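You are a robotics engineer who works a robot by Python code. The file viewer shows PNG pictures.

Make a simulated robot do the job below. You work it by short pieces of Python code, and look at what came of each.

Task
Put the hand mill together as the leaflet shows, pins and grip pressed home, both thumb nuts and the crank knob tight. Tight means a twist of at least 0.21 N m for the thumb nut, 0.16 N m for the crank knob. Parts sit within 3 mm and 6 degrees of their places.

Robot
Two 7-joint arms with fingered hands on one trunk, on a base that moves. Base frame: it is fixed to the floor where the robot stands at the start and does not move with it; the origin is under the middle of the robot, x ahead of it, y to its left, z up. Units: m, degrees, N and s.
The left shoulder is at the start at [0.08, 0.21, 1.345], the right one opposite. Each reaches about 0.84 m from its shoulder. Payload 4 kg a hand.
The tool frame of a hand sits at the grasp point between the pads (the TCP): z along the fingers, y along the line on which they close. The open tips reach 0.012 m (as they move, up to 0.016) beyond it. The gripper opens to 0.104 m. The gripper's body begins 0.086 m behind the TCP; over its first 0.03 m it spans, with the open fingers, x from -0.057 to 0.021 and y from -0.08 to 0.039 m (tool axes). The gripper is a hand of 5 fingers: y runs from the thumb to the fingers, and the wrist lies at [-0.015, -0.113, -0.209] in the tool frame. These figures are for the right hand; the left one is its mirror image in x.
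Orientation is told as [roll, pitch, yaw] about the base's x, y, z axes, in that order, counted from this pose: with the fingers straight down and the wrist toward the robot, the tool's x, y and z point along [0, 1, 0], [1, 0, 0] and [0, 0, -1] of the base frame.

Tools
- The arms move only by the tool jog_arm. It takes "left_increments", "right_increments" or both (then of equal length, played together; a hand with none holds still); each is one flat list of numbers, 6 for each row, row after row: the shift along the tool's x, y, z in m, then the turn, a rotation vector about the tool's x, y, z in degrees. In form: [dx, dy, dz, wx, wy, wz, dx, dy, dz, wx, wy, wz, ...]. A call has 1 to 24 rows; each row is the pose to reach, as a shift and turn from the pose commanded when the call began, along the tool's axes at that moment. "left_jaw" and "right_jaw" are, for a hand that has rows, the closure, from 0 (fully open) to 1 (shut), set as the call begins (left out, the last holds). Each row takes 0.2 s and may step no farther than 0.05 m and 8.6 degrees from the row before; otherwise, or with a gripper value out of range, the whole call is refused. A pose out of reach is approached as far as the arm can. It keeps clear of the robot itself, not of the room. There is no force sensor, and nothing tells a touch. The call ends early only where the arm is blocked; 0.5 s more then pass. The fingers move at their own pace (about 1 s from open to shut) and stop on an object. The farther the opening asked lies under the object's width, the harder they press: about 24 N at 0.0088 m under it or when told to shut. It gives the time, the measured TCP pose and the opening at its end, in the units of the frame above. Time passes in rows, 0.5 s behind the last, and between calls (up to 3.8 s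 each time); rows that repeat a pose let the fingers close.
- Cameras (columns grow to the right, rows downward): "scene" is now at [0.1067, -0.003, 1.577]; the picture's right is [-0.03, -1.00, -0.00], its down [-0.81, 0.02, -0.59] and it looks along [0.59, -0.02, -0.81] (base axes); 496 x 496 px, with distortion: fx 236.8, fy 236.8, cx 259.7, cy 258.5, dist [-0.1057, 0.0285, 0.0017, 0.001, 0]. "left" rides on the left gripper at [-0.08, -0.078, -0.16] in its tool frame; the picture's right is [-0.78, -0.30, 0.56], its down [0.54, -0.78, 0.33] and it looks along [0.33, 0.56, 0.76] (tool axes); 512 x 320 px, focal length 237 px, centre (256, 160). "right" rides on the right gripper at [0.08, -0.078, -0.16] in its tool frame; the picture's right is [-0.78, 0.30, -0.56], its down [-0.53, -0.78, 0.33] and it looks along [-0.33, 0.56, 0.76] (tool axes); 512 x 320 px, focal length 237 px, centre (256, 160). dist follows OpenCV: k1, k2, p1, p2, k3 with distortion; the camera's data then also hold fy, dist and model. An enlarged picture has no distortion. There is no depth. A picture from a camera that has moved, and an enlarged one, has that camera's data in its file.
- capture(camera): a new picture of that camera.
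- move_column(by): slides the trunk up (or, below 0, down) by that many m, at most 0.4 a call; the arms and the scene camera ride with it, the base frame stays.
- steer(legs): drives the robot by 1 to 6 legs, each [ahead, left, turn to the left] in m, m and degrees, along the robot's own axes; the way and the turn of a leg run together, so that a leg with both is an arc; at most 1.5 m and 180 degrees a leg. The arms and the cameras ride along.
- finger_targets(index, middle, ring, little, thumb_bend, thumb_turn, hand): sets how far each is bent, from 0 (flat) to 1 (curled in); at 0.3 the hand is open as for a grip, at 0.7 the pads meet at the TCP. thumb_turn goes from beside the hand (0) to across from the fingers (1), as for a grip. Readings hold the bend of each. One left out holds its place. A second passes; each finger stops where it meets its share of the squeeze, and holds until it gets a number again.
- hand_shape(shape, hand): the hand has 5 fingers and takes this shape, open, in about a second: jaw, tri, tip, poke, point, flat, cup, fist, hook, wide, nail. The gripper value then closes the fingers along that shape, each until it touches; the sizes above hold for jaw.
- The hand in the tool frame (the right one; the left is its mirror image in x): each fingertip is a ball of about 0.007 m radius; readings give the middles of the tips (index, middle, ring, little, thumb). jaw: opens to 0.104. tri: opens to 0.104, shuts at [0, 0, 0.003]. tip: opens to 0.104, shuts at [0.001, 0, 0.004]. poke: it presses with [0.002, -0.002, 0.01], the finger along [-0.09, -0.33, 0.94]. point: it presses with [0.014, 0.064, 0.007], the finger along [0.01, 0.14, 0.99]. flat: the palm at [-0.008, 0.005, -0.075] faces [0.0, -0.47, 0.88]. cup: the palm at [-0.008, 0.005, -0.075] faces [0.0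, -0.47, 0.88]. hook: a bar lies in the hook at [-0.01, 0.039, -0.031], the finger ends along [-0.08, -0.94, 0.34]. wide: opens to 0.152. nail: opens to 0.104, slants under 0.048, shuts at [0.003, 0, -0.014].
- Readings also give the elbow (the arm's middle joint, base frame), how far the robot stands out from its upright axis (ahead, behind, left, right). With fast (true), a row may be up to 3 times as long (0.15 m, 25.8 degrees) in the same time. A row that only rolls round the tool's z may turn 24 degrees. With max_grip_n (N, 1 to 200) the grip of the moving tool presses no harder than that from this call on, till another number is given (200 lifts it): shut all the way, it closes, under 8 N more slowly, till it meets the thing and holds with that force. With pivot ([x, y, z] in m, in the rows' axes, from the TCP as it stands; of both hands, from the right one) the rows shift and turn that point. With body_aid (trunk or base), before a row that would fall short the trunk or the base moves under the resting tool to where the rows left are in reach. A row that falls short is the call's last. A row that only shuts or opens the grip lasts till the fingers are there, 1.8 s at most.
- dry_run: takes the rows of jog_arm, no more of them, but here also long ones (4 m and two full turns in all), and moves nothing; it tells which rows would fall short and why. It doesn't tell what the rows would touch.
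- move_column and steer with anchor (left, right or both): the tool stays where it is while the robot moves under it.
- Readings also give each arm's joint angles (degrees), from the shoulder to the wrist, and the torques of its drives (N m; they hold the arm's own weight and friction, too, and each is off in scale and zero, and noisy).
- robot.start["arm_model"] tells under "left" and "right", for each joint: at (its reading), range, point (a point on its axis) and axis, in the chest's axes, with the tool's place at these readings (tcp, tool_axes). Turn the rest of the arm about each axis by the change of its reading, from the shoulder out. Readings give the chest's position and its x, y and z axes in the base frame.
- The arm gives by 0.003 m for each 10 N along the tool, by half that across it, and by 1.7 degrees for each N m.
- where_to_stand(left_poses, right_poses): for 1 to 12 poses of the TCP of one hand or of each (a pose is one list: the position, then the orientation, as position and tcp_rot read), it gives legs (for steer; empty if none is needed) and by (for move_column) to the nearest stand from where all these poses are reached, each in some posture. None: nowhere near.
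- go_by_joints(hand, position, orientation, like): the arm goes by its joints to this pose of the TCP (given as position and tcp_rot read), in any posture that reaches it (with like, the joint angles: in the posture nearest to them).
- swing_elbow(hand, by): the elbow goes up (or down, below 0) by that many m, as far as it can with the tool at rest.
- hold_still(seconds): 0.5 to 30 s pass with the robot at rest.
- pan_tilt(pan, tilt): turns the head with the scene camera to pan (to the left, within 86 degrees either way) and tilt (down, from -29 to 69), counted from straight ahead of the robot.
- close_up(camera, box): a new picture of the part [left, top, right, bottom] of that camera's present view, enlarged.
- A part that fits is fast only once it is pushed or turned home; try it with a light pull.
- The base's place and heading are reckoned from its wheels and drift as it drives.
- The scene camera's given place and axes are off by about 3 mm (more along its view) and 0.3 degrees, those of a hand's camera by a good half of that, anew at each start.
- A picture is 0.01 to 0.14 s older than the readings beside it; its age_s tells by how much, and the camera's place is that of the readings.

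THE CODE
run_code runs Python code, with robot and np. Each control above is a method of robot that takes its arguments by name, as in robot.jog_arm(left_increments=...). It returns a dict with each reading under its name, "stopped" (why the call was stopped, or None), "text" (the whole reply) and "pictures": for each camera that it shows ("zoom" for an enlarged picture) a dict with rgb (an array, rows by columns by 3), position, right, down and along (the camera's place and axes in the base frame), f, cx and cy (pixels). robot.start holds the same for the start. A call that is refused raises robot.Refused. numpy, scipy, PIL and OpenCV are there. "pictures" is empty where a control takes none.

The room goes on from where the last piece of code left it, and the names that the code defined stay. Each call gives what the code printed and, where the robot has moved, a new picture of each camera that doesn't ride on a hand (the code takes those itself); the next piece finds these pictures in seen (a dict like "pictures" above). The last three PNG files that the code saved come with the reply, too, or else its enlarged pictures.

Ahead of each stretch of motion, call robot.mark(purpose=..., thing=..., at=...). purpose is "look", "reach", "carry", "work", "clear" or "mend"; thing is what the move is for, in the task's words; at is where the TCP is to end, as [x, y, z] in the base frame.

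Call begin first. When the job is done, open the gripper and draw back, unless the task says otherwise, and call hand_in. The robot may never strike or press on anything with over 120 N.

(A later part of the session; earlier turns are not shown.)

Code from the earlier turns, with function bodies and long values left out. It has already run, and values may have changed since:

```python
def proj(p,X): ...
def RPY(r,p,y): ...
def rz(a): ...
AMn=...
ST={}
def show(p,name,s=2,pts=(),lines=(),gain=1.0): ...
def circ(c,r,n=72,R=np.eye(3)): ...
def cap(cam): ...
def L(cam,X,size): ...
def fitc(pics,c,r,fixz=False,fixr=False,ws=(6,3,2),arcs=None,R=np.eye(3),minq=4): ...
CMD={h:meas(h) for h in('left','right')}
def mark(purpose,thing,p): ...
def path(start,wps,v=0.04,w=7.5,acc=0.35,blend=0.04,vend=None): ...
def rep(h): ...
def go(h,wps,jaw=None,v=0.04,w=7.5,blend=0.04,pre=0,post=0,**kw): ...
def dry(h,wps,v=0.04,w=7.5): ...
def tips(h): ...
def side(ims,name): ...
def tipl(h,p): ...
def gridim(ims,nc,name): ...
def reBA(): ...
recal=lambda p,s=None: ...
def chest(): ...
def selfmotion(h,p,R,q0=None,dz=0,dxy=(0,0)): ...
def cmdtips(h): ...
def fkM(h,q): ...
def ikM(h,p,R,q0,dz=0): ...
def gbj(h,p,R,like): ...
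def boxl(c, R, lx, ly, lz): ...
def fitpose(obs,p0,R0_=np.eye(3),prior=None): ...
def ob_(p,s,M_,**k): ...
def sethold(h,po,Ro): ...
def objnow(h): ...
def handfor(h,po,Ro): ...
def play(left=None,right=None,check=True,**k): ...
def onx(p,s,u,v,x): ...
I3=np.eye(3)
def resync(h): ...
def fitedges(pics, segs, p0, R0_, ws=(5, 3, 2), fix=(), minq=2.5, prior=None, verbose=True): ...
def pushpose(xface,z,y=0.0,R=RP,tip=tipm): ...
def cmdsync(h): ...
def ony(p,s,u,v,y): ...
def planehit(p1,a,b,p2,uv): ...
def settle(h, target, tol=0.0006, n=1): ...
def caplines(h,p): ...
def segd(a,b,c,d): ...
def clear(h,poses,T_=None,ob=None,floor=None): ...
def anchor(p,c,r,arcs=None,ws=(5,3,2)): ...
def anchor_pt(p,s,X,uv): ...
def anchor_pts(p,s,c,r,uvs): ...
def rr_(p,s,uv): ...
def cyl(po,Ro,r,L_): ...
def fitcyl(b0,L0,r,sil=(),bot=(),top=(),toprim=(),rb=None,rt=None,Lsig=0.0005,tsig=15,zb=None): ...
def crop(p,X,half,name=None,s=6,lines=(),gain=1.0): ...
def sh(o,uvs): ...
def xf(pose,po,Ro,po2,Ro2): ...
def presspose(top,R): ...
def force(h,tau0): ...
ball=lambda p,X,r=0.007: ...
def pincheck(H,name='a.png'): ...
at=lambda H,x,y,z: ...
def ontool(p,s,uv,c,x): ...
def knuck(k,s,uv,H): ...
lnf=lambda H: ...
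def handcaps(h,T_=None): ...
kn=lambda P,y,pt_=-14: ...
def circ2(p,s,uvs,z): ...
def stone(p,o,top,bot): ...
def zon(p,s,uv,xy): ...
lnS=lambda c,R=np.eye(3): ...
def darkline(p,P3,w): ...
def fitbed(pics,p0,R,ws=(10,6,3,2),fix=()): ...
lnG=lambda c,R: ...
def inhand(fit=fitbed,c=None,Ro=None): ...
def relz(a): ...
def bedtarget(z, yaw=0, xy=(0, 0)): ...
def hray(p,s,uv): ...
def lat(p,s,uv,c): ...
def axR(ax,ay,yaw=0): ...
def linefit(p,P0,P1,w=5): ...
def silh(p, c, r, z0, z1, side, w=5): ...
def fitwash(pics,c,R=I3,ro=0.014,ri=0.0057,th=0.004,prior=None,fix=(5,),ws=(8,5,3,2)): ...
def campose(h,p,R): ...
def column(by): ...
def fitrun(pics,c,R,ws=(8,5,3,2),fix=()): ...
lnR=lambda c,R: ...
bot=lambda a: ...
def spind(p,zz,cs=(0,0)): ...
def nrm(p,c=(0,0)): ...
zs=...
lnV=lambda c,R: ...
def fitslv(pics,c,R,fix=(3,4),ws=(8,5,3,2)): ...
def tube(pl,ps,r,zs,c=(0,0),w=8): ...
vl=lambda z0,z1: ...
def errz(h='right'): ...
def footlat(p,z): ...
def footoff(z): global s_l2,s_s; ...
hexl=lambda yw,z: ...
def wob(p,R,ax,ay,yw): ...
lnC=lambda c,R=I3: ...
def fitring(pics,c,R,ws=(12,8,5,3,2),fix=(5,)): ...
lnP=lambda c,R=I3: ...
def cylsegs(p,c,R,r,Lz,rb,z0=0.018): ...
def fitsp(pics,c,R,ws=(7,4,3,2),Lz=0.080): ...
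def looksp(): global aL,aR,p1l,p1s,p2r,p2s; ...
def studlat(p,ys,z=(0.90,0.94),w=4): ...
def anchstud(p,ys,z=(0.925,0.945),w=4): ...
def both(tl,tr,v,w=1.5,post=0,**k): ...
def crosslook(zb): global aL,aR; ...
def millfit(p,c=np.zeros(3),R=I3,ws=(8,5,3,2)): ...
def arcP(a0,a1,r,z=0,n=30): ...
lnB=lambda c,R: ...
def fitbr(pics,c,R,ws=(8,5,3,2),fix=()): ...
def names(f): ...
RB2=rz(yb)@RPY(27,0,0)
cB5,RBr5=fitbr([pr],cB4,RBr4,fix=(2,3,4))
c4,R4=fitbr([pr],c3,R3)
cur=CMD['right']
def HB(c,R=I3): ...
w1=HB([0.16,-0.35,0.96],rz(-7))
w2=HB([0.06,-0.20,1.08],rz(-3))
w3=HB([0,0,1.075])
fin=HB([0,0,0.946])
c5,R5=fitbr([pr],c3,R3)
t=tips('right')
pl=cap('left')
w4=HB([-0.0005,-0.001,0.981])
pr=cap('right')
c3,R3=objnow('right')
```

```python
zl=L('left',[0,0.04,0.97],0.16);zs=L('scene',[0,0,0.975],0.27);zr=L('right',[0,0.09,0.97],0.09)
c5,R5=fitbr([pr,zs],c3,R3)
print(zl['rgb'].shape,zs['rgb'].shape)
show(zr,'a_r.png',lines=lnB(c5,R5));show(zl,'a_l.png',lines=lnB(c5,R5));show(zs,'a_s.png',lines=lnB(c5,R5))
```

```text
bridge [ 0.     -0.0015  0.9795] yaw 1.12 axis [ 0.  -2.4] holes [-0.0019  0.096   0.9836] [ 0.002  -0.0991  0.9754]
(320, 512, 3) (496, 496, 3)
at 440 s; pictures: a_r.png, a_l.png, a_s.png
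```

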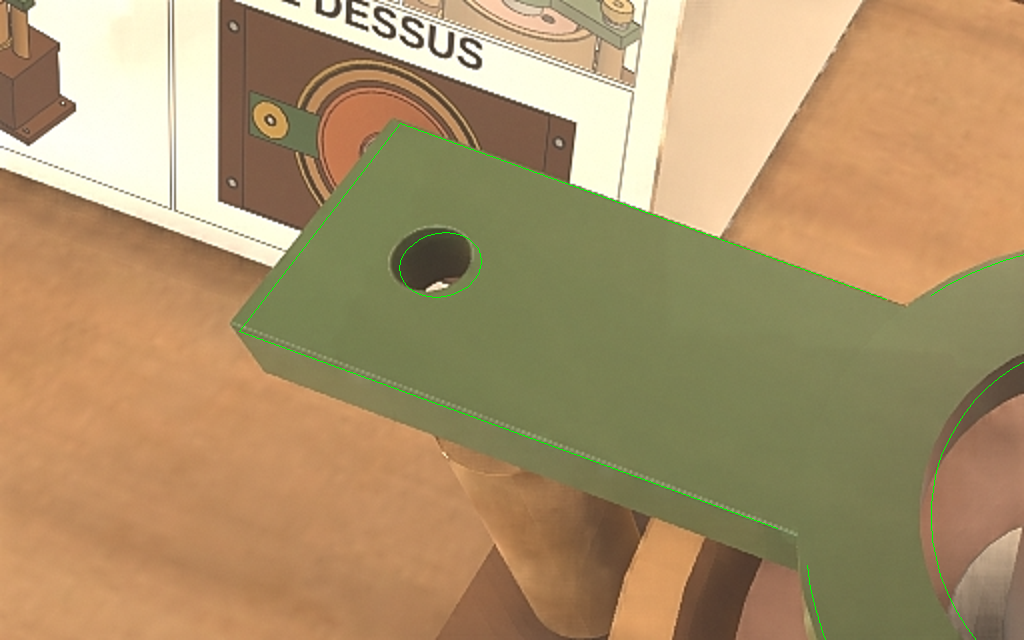

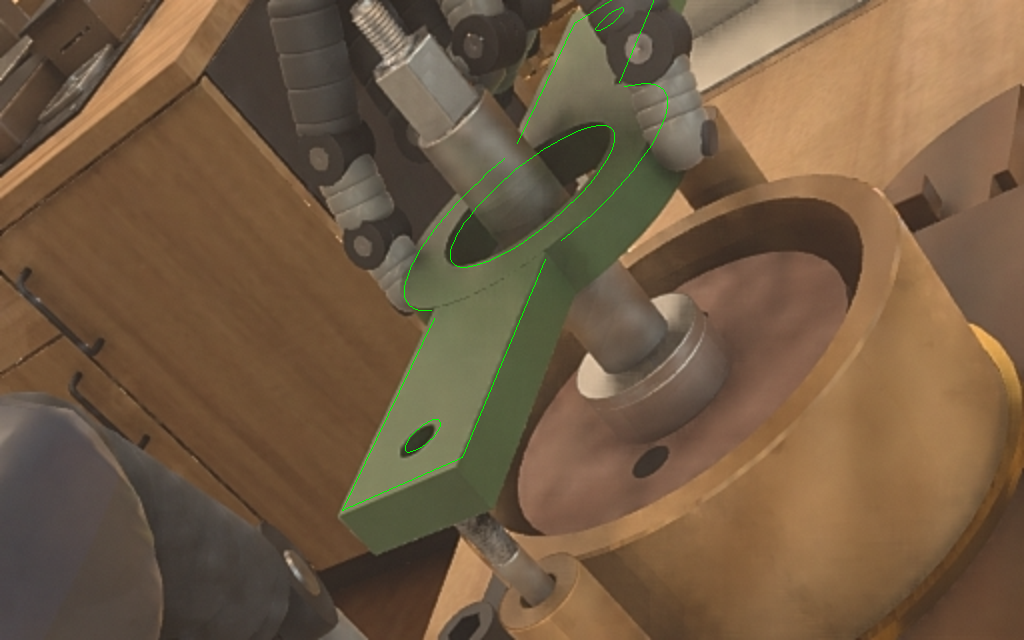

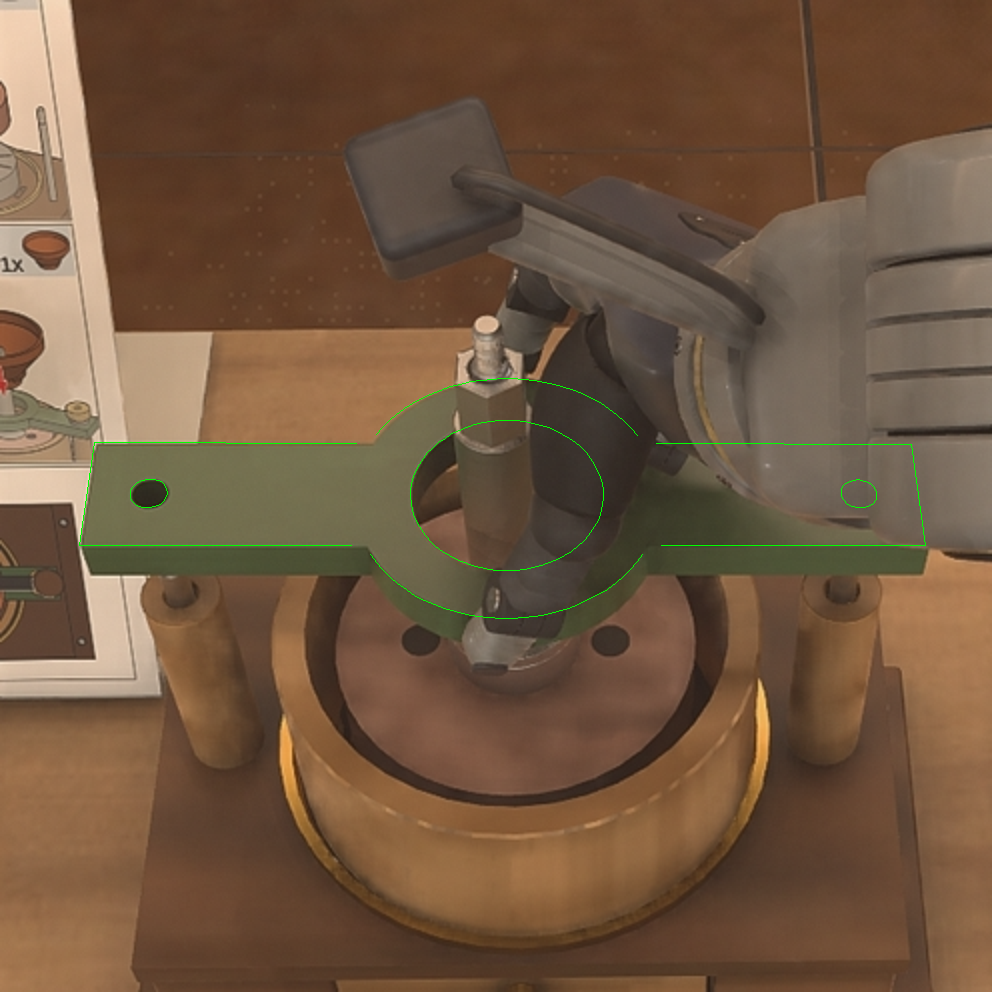

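```python
def vl(c,r,z0,z1,p):
    n=nrm(p,c);return [[[*(np.array(c)+s*r*n),z0],[*(np.array(c)+s*r*n),z1]] for s in(1,-1)]
def ov(p):
    return [circ([0,0,0.9178],0.0736),circ([0,0,0.9178],0.0638),circ([0,0,1.045],0.0035),circ([0,0.0977,0.9338],0.0105),circ([0,-0.0977,0.9338],0.0105),circ([0,0.0977,0.9635],0.0035),circ([0,-0.0977,0.9635],0.0035)]+vl([0,0.0977],0.004,0.934,0.9635,p)+vl([0,-0.0977],0.004,0.934,0.9635,p)+vl([0,0],0.011,0.93,1.008,p)
print('scene studs',np.round(np.array(studlat(zs,0.0977,(0.936,0.941)))*1000,2),np.round(np.array(studlat(zs,-0.0977,(0.936,0.941)))*1000,2))
print('left stud',np.round(np.array(studlat(zl,0.0977,(0.936,0.948)))*1000,2))
for p in(zl,zs):
    l=silh(p,[0,0],0.011,0.99,1.005,1,6);r=silh(p,[0,0],0.011,0.99,1.005,-1,6);print('tube',np.round(np.array([l[0],r[0],l[1],r[1]])*1000,2))
zsa=anchor(zs,[0,0,0.9178],0.0736,arcs=[(100,260)])
zla=anchor(zl,[0,0,0.9178],0.0736,arcs=[(100,260)])
show(zsa,'a_s.png',lines=ov(zsa));show(zla,'a_l.png',lines=ov(zla))
c6,R6=fitbr([zl,zs],c5,R5);c7,R7=fitbr([zla,zsa],c5,R5)
```

```text
scene studs [-0.54  9.94  0.56  0.55] [-0.07  9.32  0.63  0.42]
left stud [0.82 9.65 1.18 1.39]
tube [ 13.27 -11.18   0.53   2.38]
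tube [11.4  -8.7   0.83  0.12]
anchor shift mm [ 1.04 -0.65  0.  ] 0.32 50
anchor shift mm [ 0.74 -0.89  0.  ] 0.23 50
bridge [-0.0006 -0.0015  0.9808] yaw 0.45 axis [-0.8 -1.3] holes [-0.0013  0.0962  0.9831] [ 0.0002 -0.0992  0.9786]
bridge [-0.0022 -0.0009  0.9813] yaw 0.09 axis [-0.2 -1. ] holes [-0.0024  0.0968  0.983 ] [-0.0021 -0.0986  0.9795]
at 440 s; pictures: a_s.png, a_l.png
```

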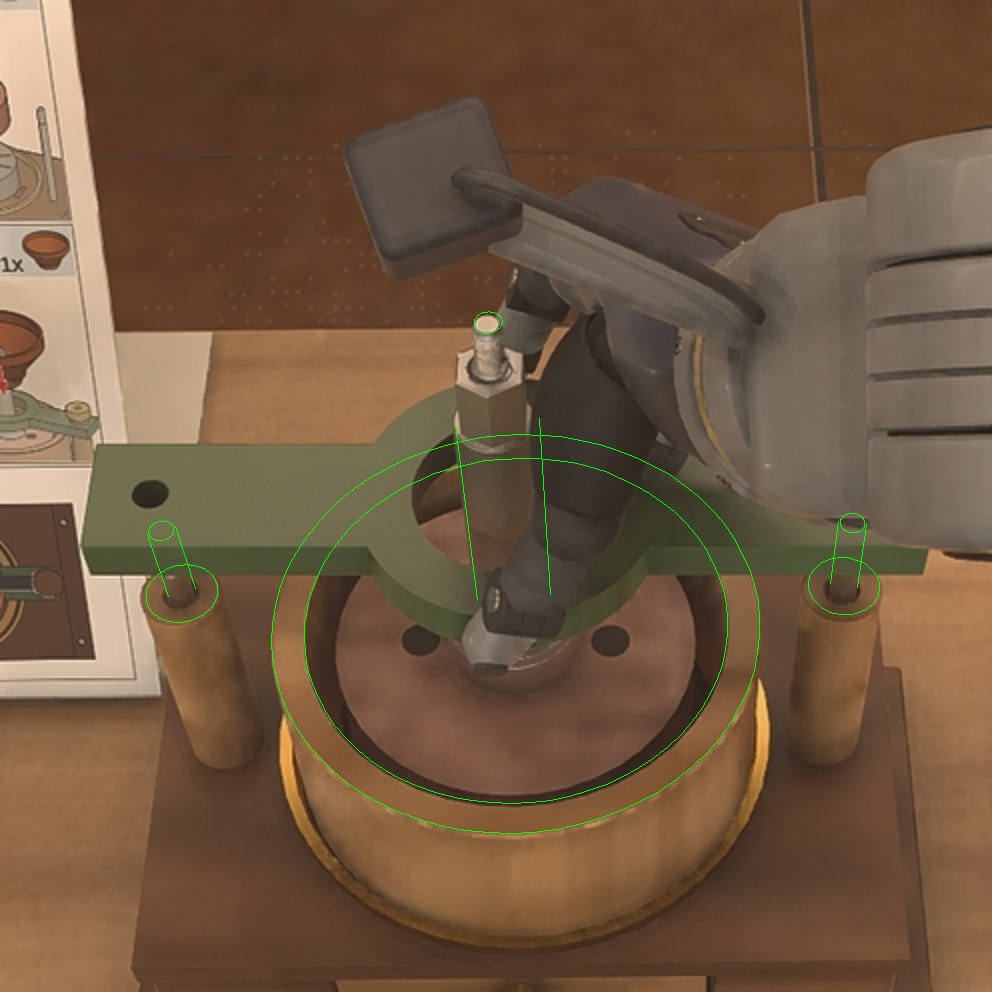

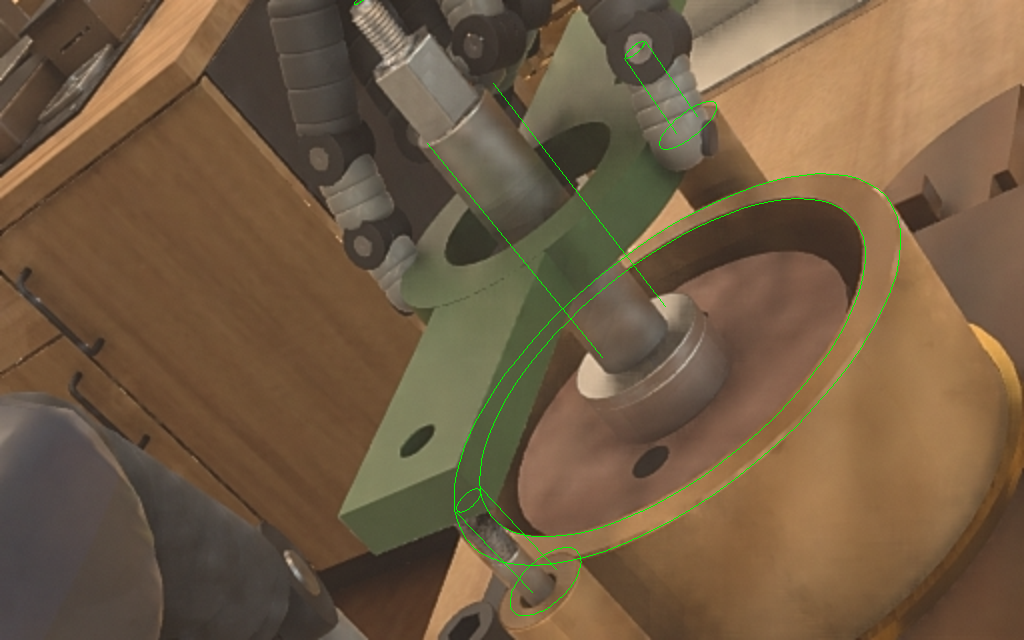

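```python
def shiftcam(p,d):
    q=dict(p);q['position']=p['position']-np.array(d,float);return q
zl2=L('left',[0,0.0977,0.955],0.07)
for zz in[(0.938,0.944),(0.94,0.95)]: print(np.round(np.array(studlat(zl2,0.0977,zz,w=6))*1000,2))
show(zl2,'a_l.png',lines=ov(zl2)+lnB(c6,R6))
zs2=L('scene',[0,0.0977,0.955],0.06);show(zs2,'a_s.png',lines=ov(zs2)+lnB(c6,R6))
show(zr,'a_r.png',lines=ov(zr)+lnB(c6,R6))
```

```text
[ 0.27 10.26  0.    1.21]
[0.6  9.2  0.95 0.96]
at 440 s; pictures: a_l.png, a_s.png, a_r.png
```

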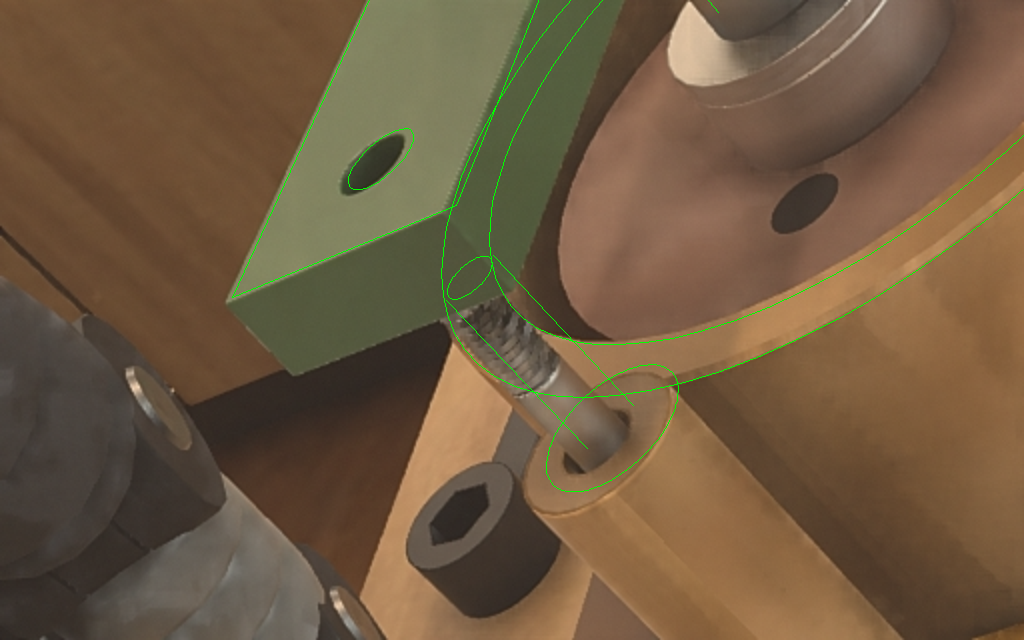

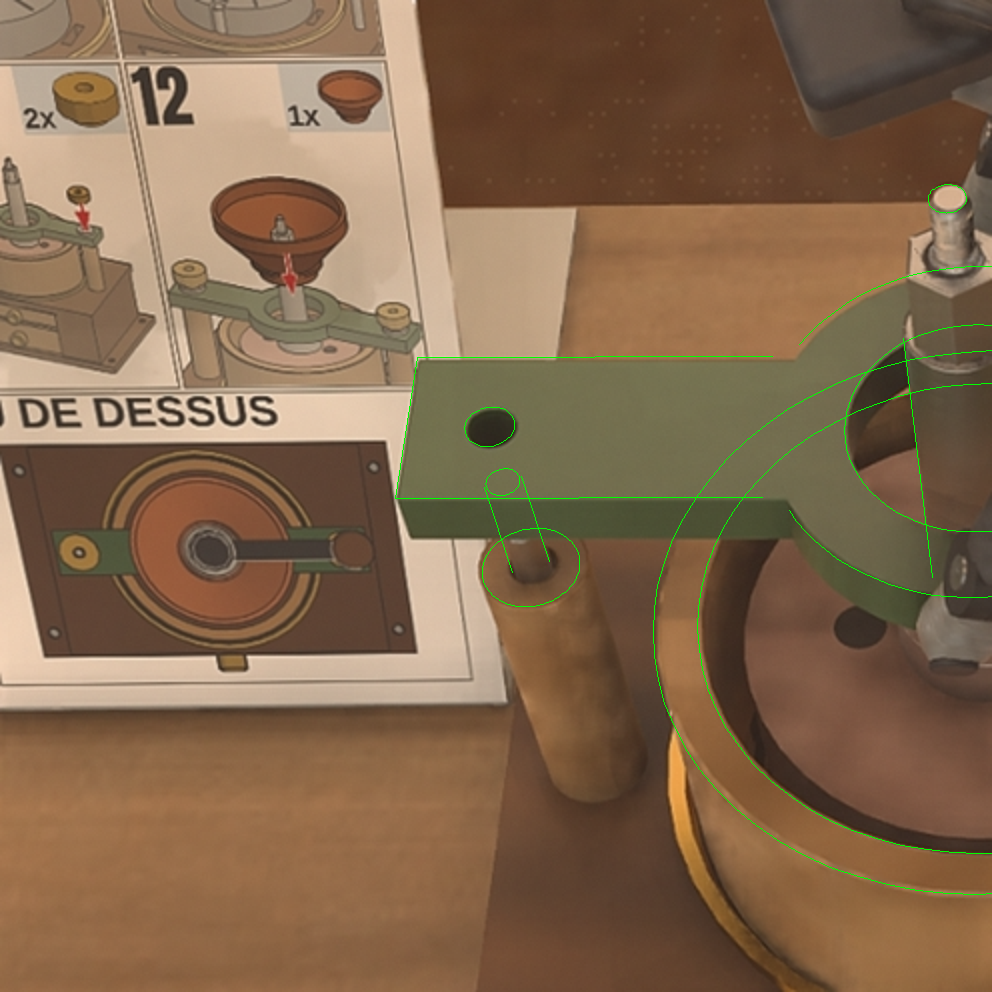

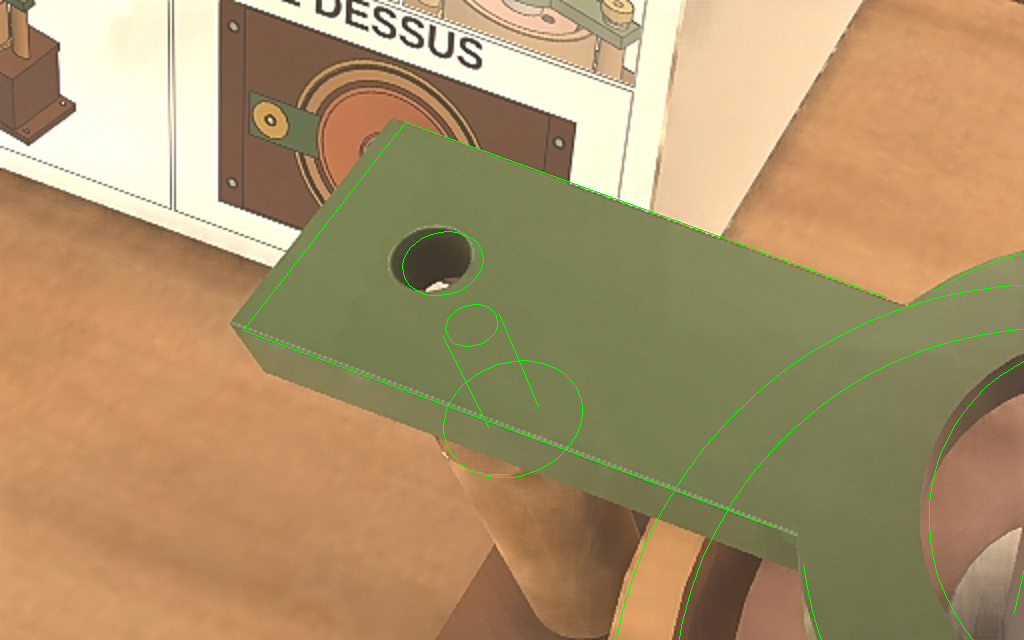

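```python
cur=CMD['right'];R6b=axR(0,-1.2,0.4);c6b=np.array([-0.0007,-0.0013,0.9808])
def HB(c,R=I3): return xf(cur,c6b,R6b,c,R)
play(right=[HB([0,0,0.980]),HB([0,0,0.978]),HB([0,0,0.976])])
rep('right')
zl=L('left',[0,0.04,0.97],0.16);zs=L('scene',[0,0,0.975],0.27)
c8,R8=fitbr([zl,zs],np.array([0,0,0.976]),I3)
zl2=L('left',[0,0.0977,0.955],0.07);show(zl2,'a_l.png',lines=ov(zl2)[3:]+lnB(c8,R8));show(zs,'a_s.png',lines=ov(zs)[3:]+lnB(c8,R8))
zr=L('right',[0,0.09,0.97],0.06);show(zr,'a_r.png')
```

```text
R [-0.0012  0.0021  0.9769] [26.1 -0.1 -0.1] err mm [-0.1 -0.5  1.6] deg [ 0.2  0.3 -0. ] w 0.0762 elb [-0.12 -0.4   1.19]
R [-0.0012  0.0021  0.9769] [26.1 -0.1 -0.1] err mm [-0.1 -0.5  1.6] deg [ 0.2  0.3 -0. ] w 0.0762 elb [-0.12 -0.4   1.19]
bridge [ 0.     -0.0006  0.9762] yaw 0.01 axis [-0.6  0.3] holes [-0.      0.0971  0.9757] [ 0.     -0.0983  0.9767]
at 441 s; pictures: scene, a_l.png, a_s.png, a_r.png
```

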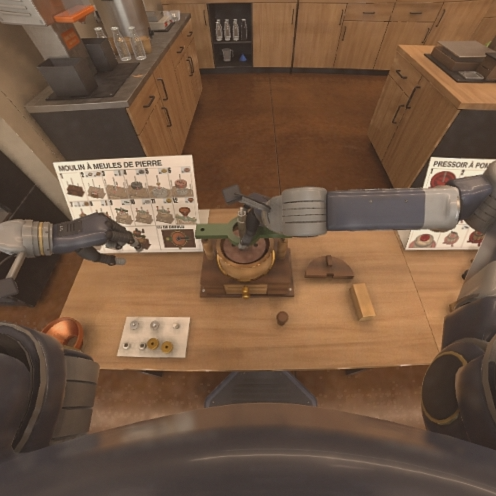

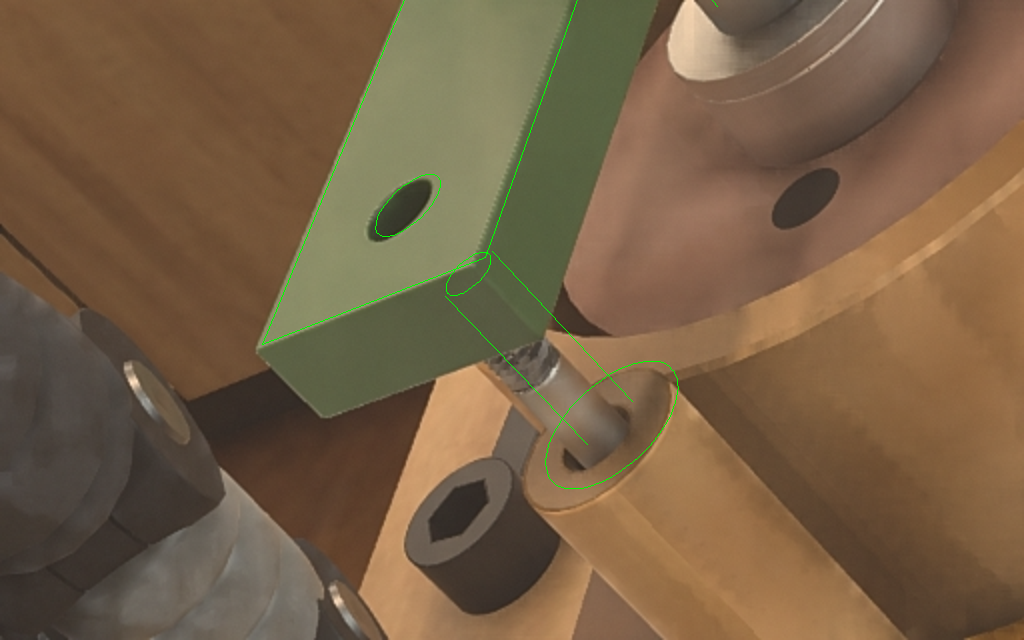

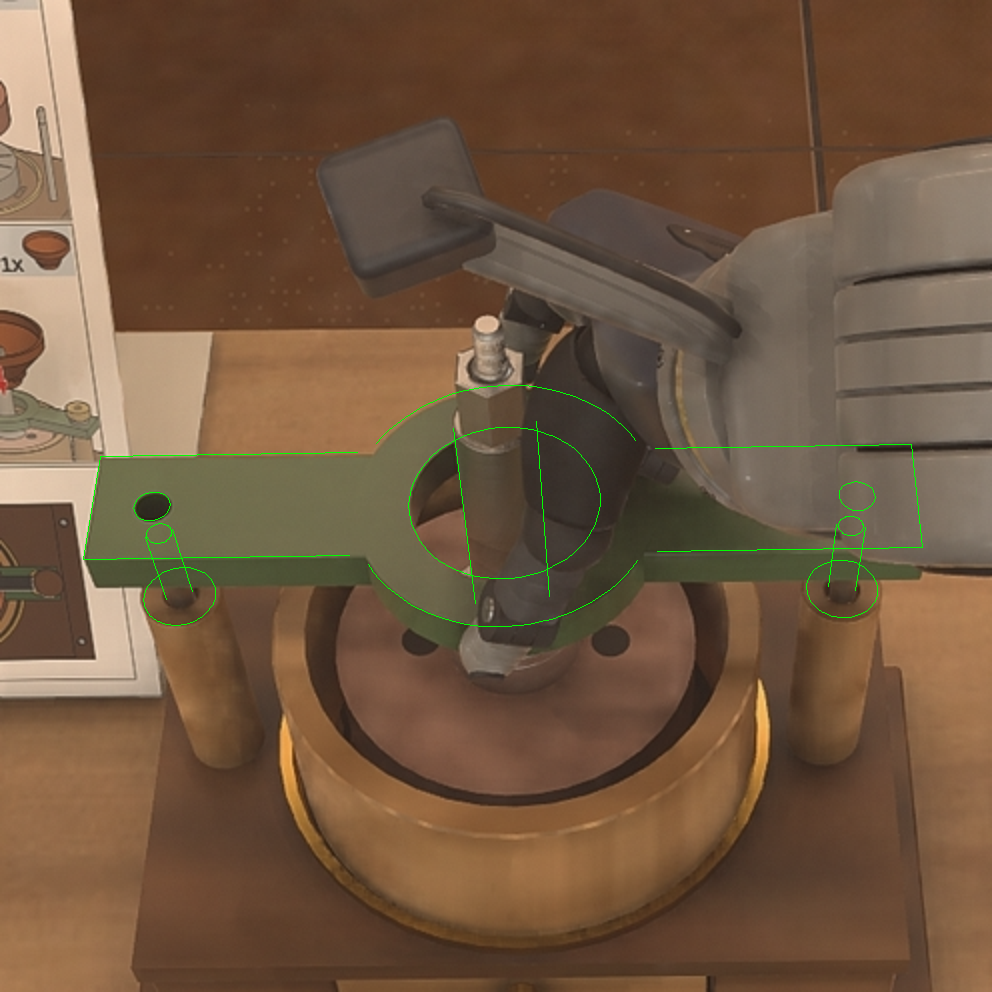

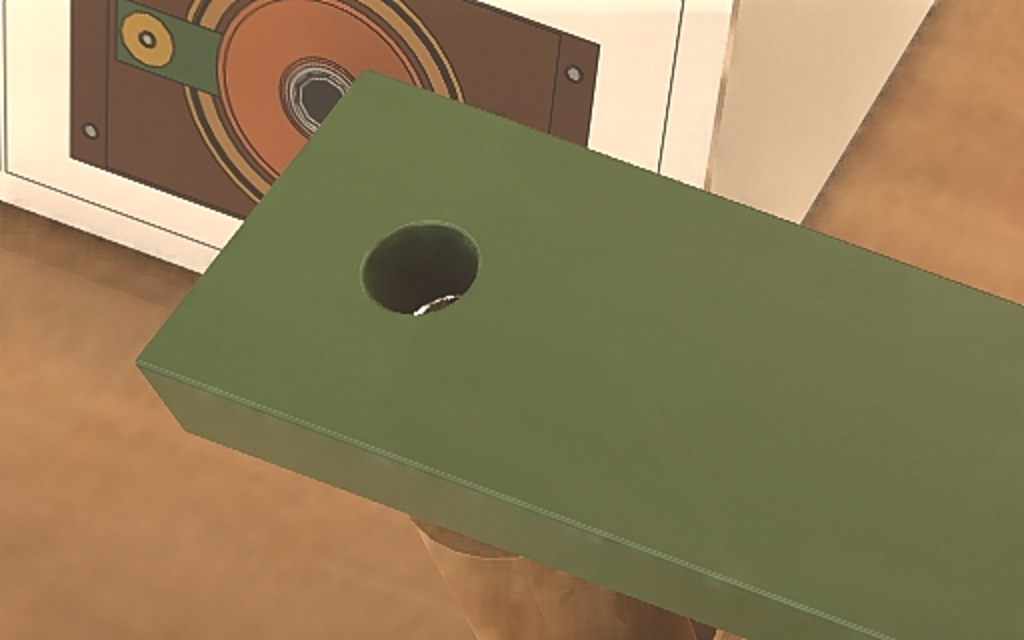

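```python
go('right',[HB([0,0.0004,0.966])],v=0.004)
zl=L('left',[0,0.04,0.97],0.16);zs=L('scene',[0,0,0.975],0.27)
c8,R8=fitbr([zl,zs],np.array([0,0,0.966]),I3)
show(zl,'a_l.png',lines=lnB(c8,R8));show(zs,'a_s.png')
zr=L('right',[0,0.09,0.97],0.06);show(zr,'a_r.png')
```

```text
R [-0.0004  0.0019  0.9671] [26.  -0.1 -0.1] err mm [ 0.7 -1.1  1.8] deg [ 0.1  0.3 -0. ] w 0.0762 elb [-0.12 -0.4   1.19]
bridge [ 0.0007 -0.0005  0.9661] yaw -0.48 axis [-0.5  0.3] holes [0.0016 0.0972 0.9656] [-0.0001 -0.0982  0.9667]
at 442 s; pictures: scene, a_l.png, a_s.png, a_r.png
```

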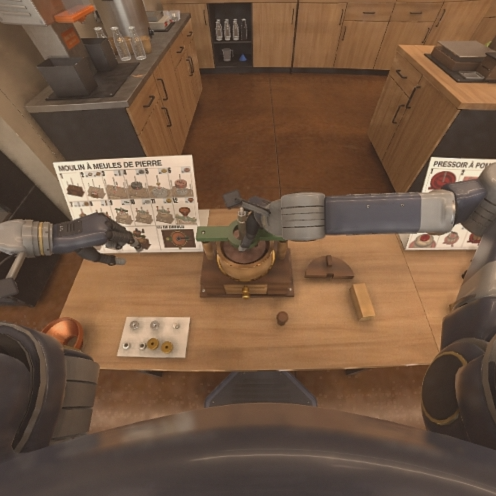

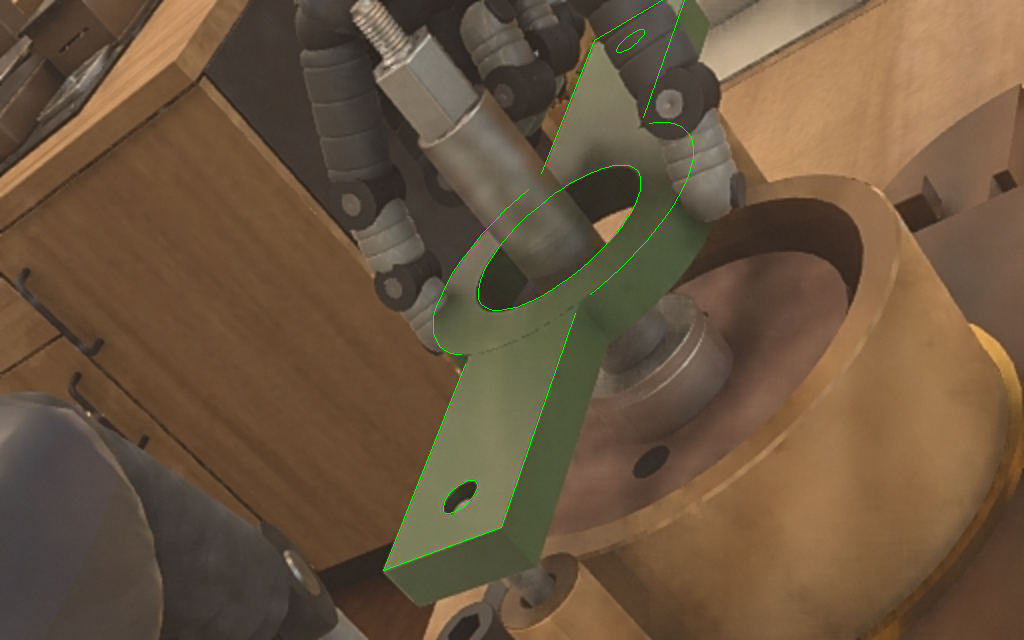

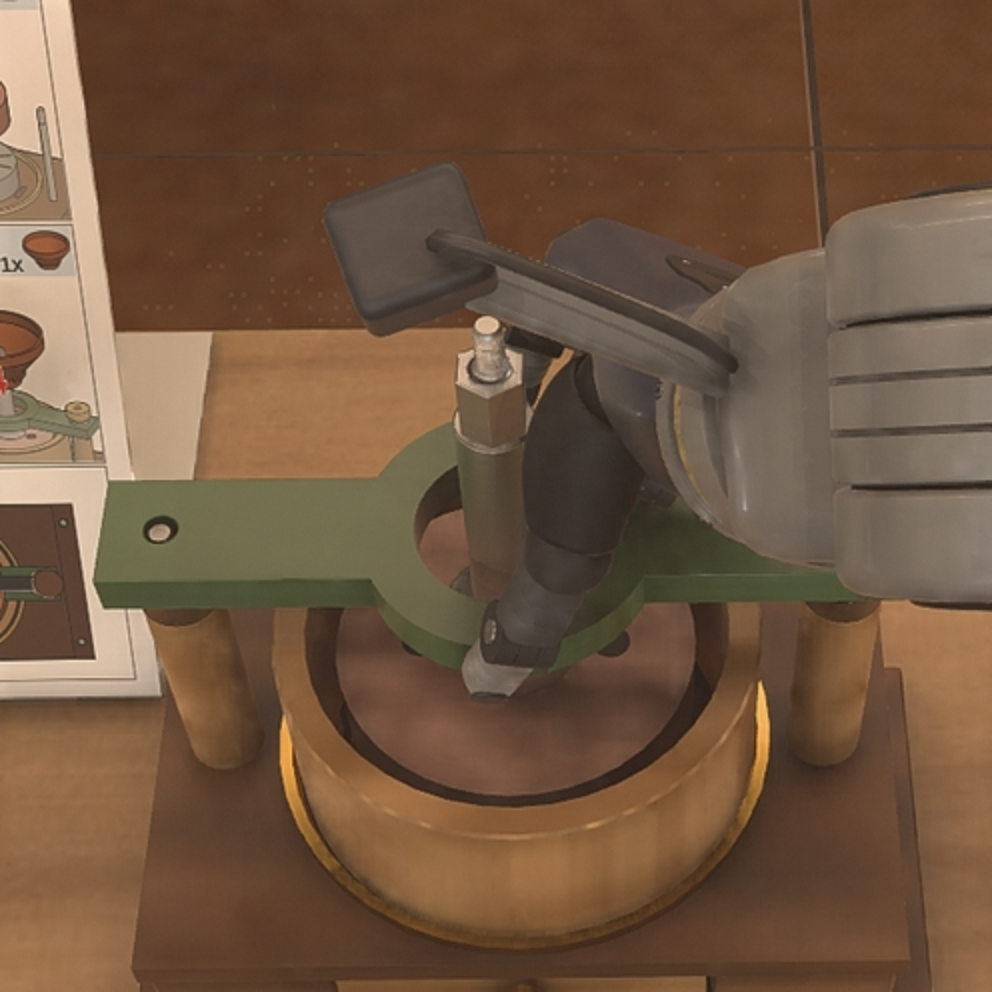

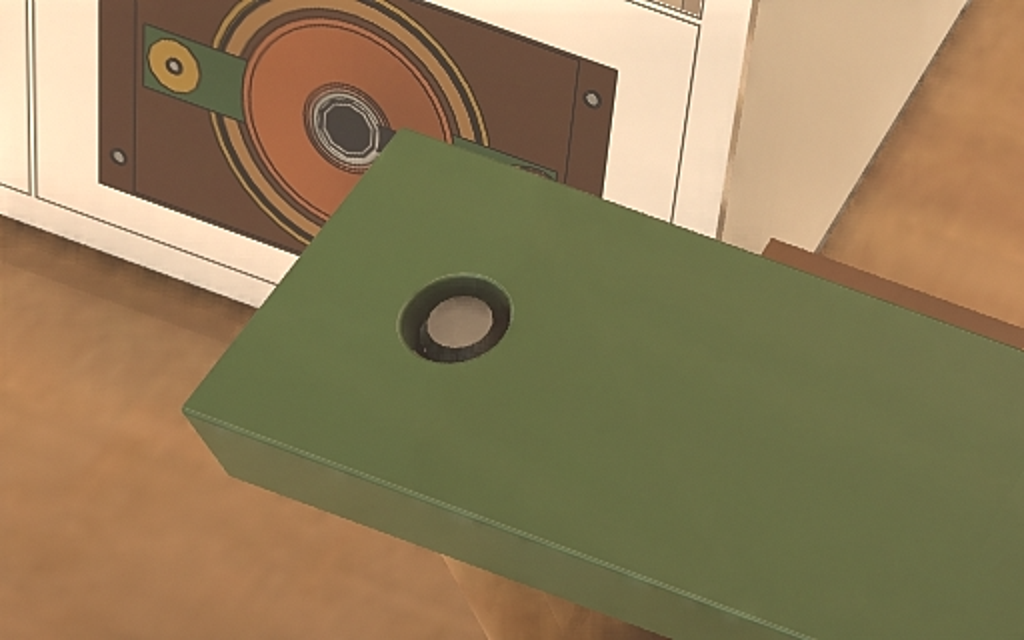

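```python
go('right',[HB([0,0.0002,0.9445])],v=0.008)
zl=L('left',[0,0.04,0.96],0.16);zs=L('scene',[0,0,0.96],0.27)
c8,R8=fitbr([zl,zs],np.array([0,0,0.946]),I3)
show(zl,'a_l.png',lines=lnB(c8,R8));show(zs,'a_s.png')
```

```text
R [-0.0002  0.0031  0.9464] [26.1 -0.2  0. ] err mm [0.9 0.3 2.6] deg [0.2 0.2 0.1] w 0.0758 elb [-0.12 -0.4   1.17]
bridge [ 0.0013 -0.0003  0.9469] yaw -0.29 axis [-0.3  0.3] holes [0.0018 0.0974 0.9464] [ 0.0008 -0.098   0.9473]
at 444 s; pictures: scene, a_l.png, a_s.png
```

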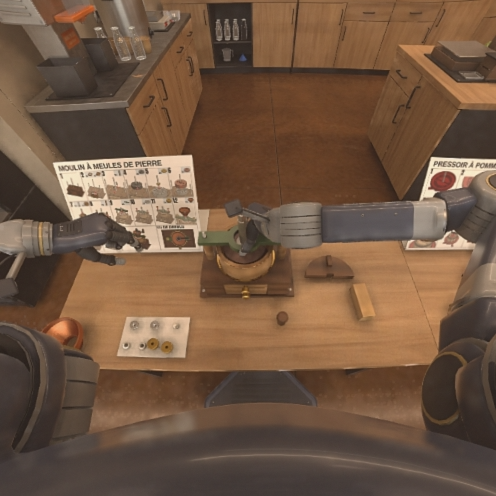

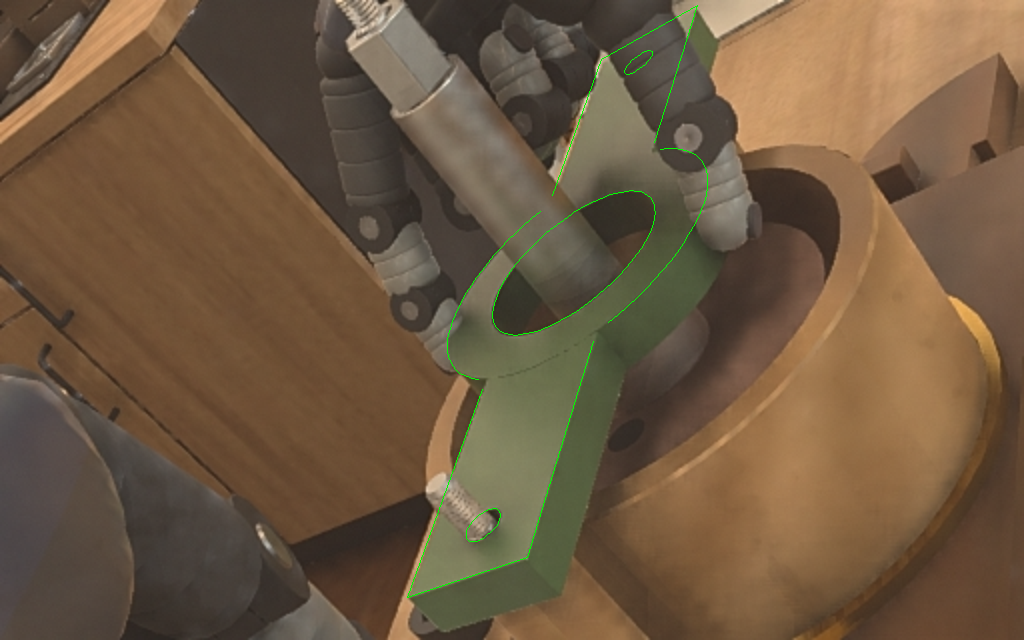

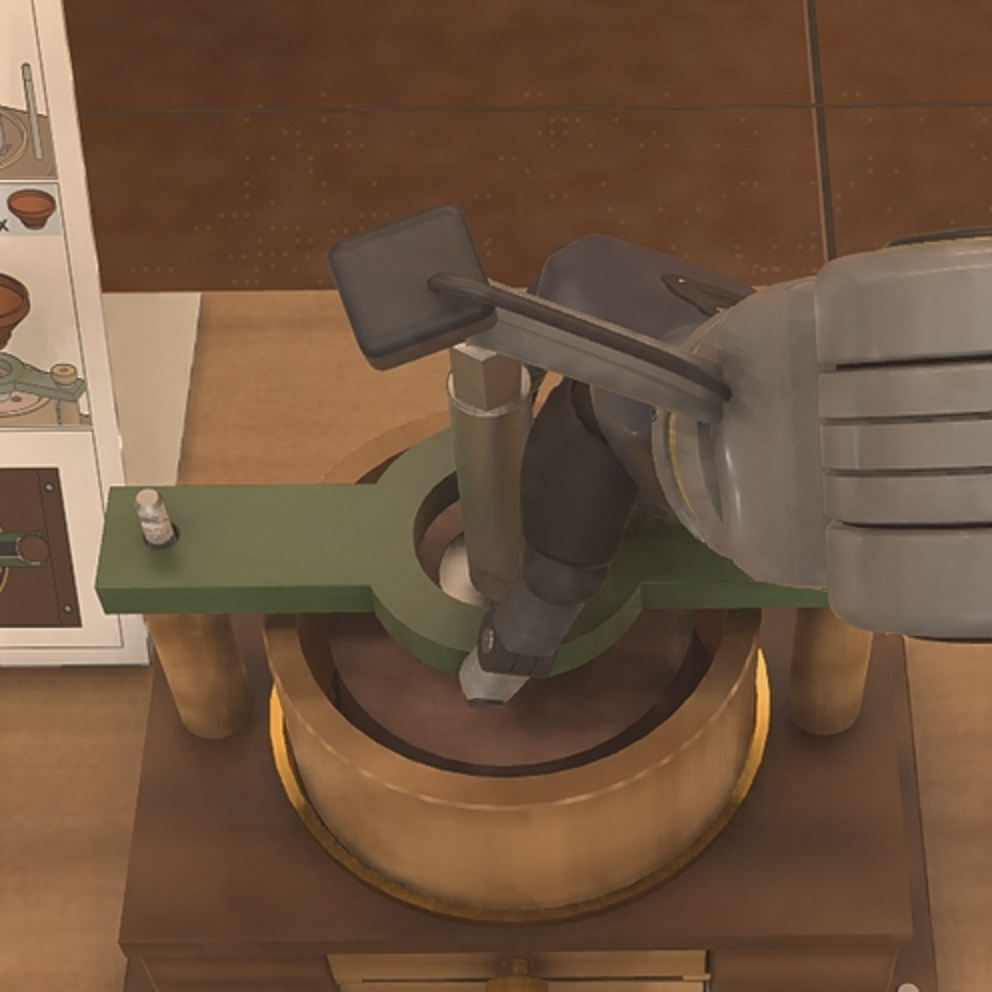

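```python
zc=L('scene',[-0.195,0.255,0.775],0.17);show(zc,'a_s.png')
pl=cap('left');print(proj(pl,[-0.171,0.255,0.776]),proj(pl,[-0.171,0.315,0.776]))
zl=L('left',[-0.171,0.235,0.776],0.06);show(zl,'a_l.png')
print({k:v for k,v in ST.items() if 'allow' in k});print(ST['left_joint angles'])
```

```text
[461.85   316.1897] [478.3187 396.4216]
{"left joints allow a turn about the tool's z of": [140.0, -190.0], "right joints allow a turn about the tool's z of": [100.0, -250.0]}
[97.2, 57.3, -70.4, 105.3, 113.8, -85.8, -58.2]
at 444 s; pictures: a_s.png, a_l.png
```

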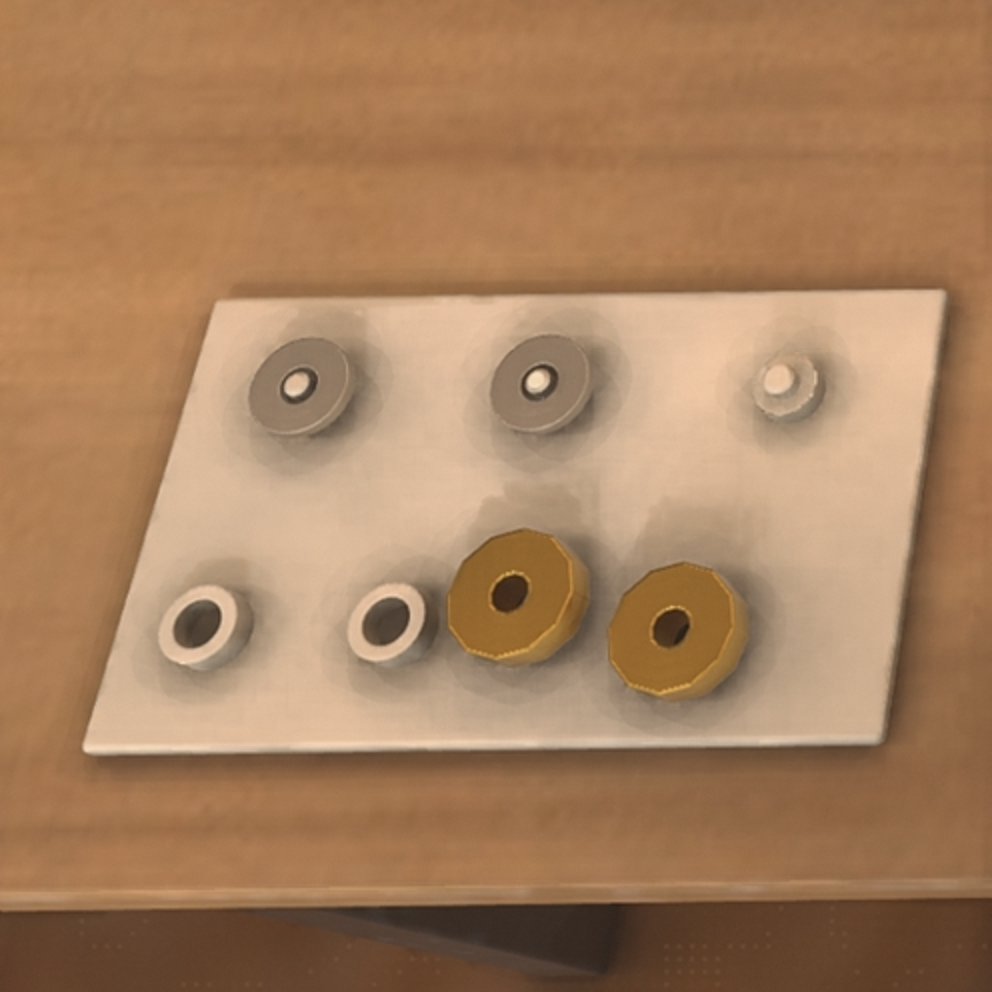

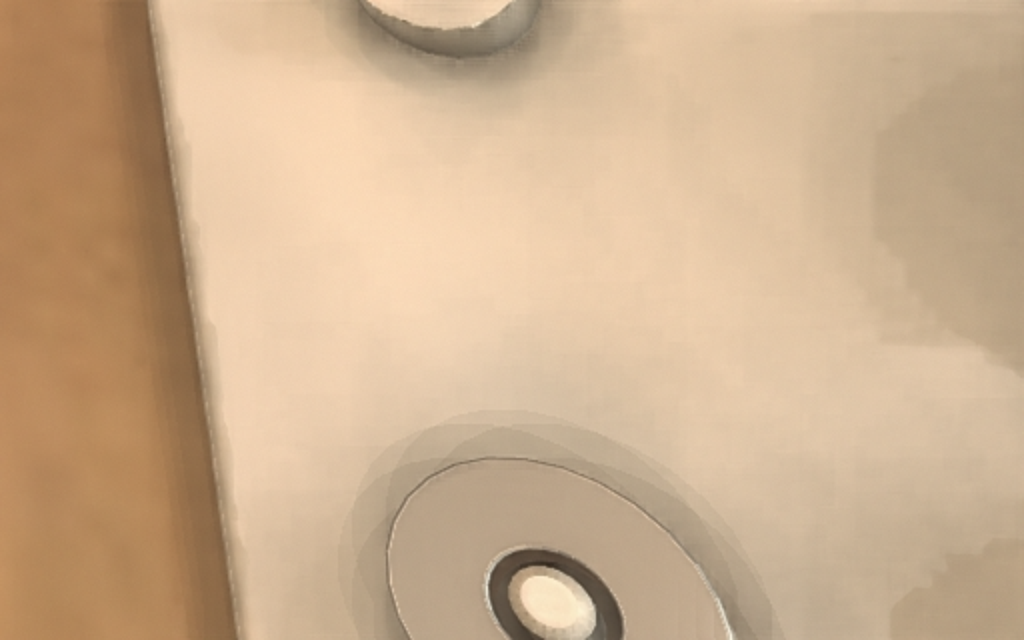

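```python
w2c,_=fitwash([zc,zl],np.array([-0.171,0.255,0.776]),ro=0.012,ri=0.0045,fix=(3,4,5))
x_,e,n=fitc([zc,zl],w2c,0.012);print(x_,e,n);x2_,e,n=fitc([zc,zl],w2c,0.0045,ws=(3,2));print(x2_,e,n)
x1_,e,n=fitc([zc],[-0.171,0.315,x_[2]],0.012,fixz=True);print(x1_,e,n)
for nm,p,yaws in[('card',[-0.171,0.255,0.779],(-90,-72,-50)),('L',[0,0.0977,0.96],(-90,-60,-30,0)),('R',[0,-0.0977,0.96],(-90,-60,-30,0))]:
    for yw in yaws:
        q,e=ikM('left',p,rz(yw)@RPY(0,0,0),ST['left_joint angles']);print(nm,yw,np.round(q),round(e,4),clear('left',[(np.array(p),rz(yw)@RPY(0,0,0))]) if nm!='card' else '')
print(AMn['left']['rng'],AMn['right']['rng'])
```

```text
washer [-0.1703  0.2554  0.7746] axis [0. 0.]
[-0.1701  0.2557  0.774   0.0121] 0.32 187
[-0.1702  0.2555  0.7745  0.0046] 0.25 200
[-0.1702  0.3159  0.774   0.0122] 0.24 121
card -90 [ 104.   59. -111.  101.   92.  -76.  -91.] 0.0 
card -72 [ 104.   15.  -71.  100.   52. -112.  -90.] 0.0268 
card -50 [ 104.  -13.  -44.  113.   28. -112.  -99.] 0.0085 
L -90 [ 51.  73. -77.  92. 102. -80. -51.] 0.0002 {'spindle': (0.0476, 'f0', 0), 'studL': (0.0124, 'thumb', 0), 'studR': (0.1491, 'f0', 0), 'sleeve': (0.0416, 'f0', 0)}
L -60 [ 58.  73. -81. 106.  85. -67. -15.] 0.0 {'spindle': (0.0501, 'f0', 0), 'studL': (0.0124, 'thumb', 0), 'studR': (0.1527, 'f0', 0), 'sleeve': (0.0441, 'f0', 0)}
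L -30 [ 57.  71. -82. 117.  59. -72.  28.] 0.0002 {'spindle': (0.0598, 'palm', 0), 'studL': (0.0124, 'thumb', 0), 'studR': (0.1653, 'f0', 0), 'sleeve': (0.0566, 'palm', 0)}
L 0 [ 46.  65. -79. 120.  38. -95.  61.] 0.0 {'spindle': (0.07, 'palm', 0), 'studL': (0.0124, 'thumb', 0), 'studR': (0.1831, 'f0', 0), 'sleeve': (0.0667, 'palm', 0)}
R -90 [ 20.  76. -78.  85.  92. -67. -29.] 0.0 {'spindle': (0.0326, 'wrist', 0), 'studL': (0.1401, 'thumb', 0), 'studR': (0.0124, 'thumb', 0), 'sleeve': (0.0275, 'thumb', 0)}
R -60 [ 22.  75. -80.  97.  67. -65.  15.] 0.0002 {'spindle': (0.0346, 'wrist', 0), 'studL': (0.1474, 'thumb', 0), 'studR': (0.0124, 'thumb', 0), 'sleeve': (0.0374, 'thumb', 0)}
R -30 [ 14.  70. -77. 102.  43. -84.  51.] 0.0 {'spindle': (0.0447, 'palm', 0), 'studL': (0.1599, 'f3', 0), 'studR': (0.0124, 'thumb', 0), 'sleeve': (0.0445, 'f3', 0)}
R 0 [   1.   64.  -69.   98.   26. -107.   75.] 0.0 {'spindle': (0.0372, 'palm', 0), 'studL': (0.1527, 'f3', 0), 'studR': (0.0124, 'thumb', 0), 'sleeve': (0.0385, 'palm', 0)}
[[-107.  107.]
 [ -66.  124.]
 [-147.  147.]
 [   2.  147.]
 [-164.  164.]
 [-115.  115.]
 [-172.  172.]] [[-107.  107.]
 [ -66.  124.]
 [-147.  147.]
 [   2.  147.]
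 [-164.  164.]
 [-115.  115.]
 [-172.  172.]]
at 444 s; pictures: none, as the robot has not moved
```

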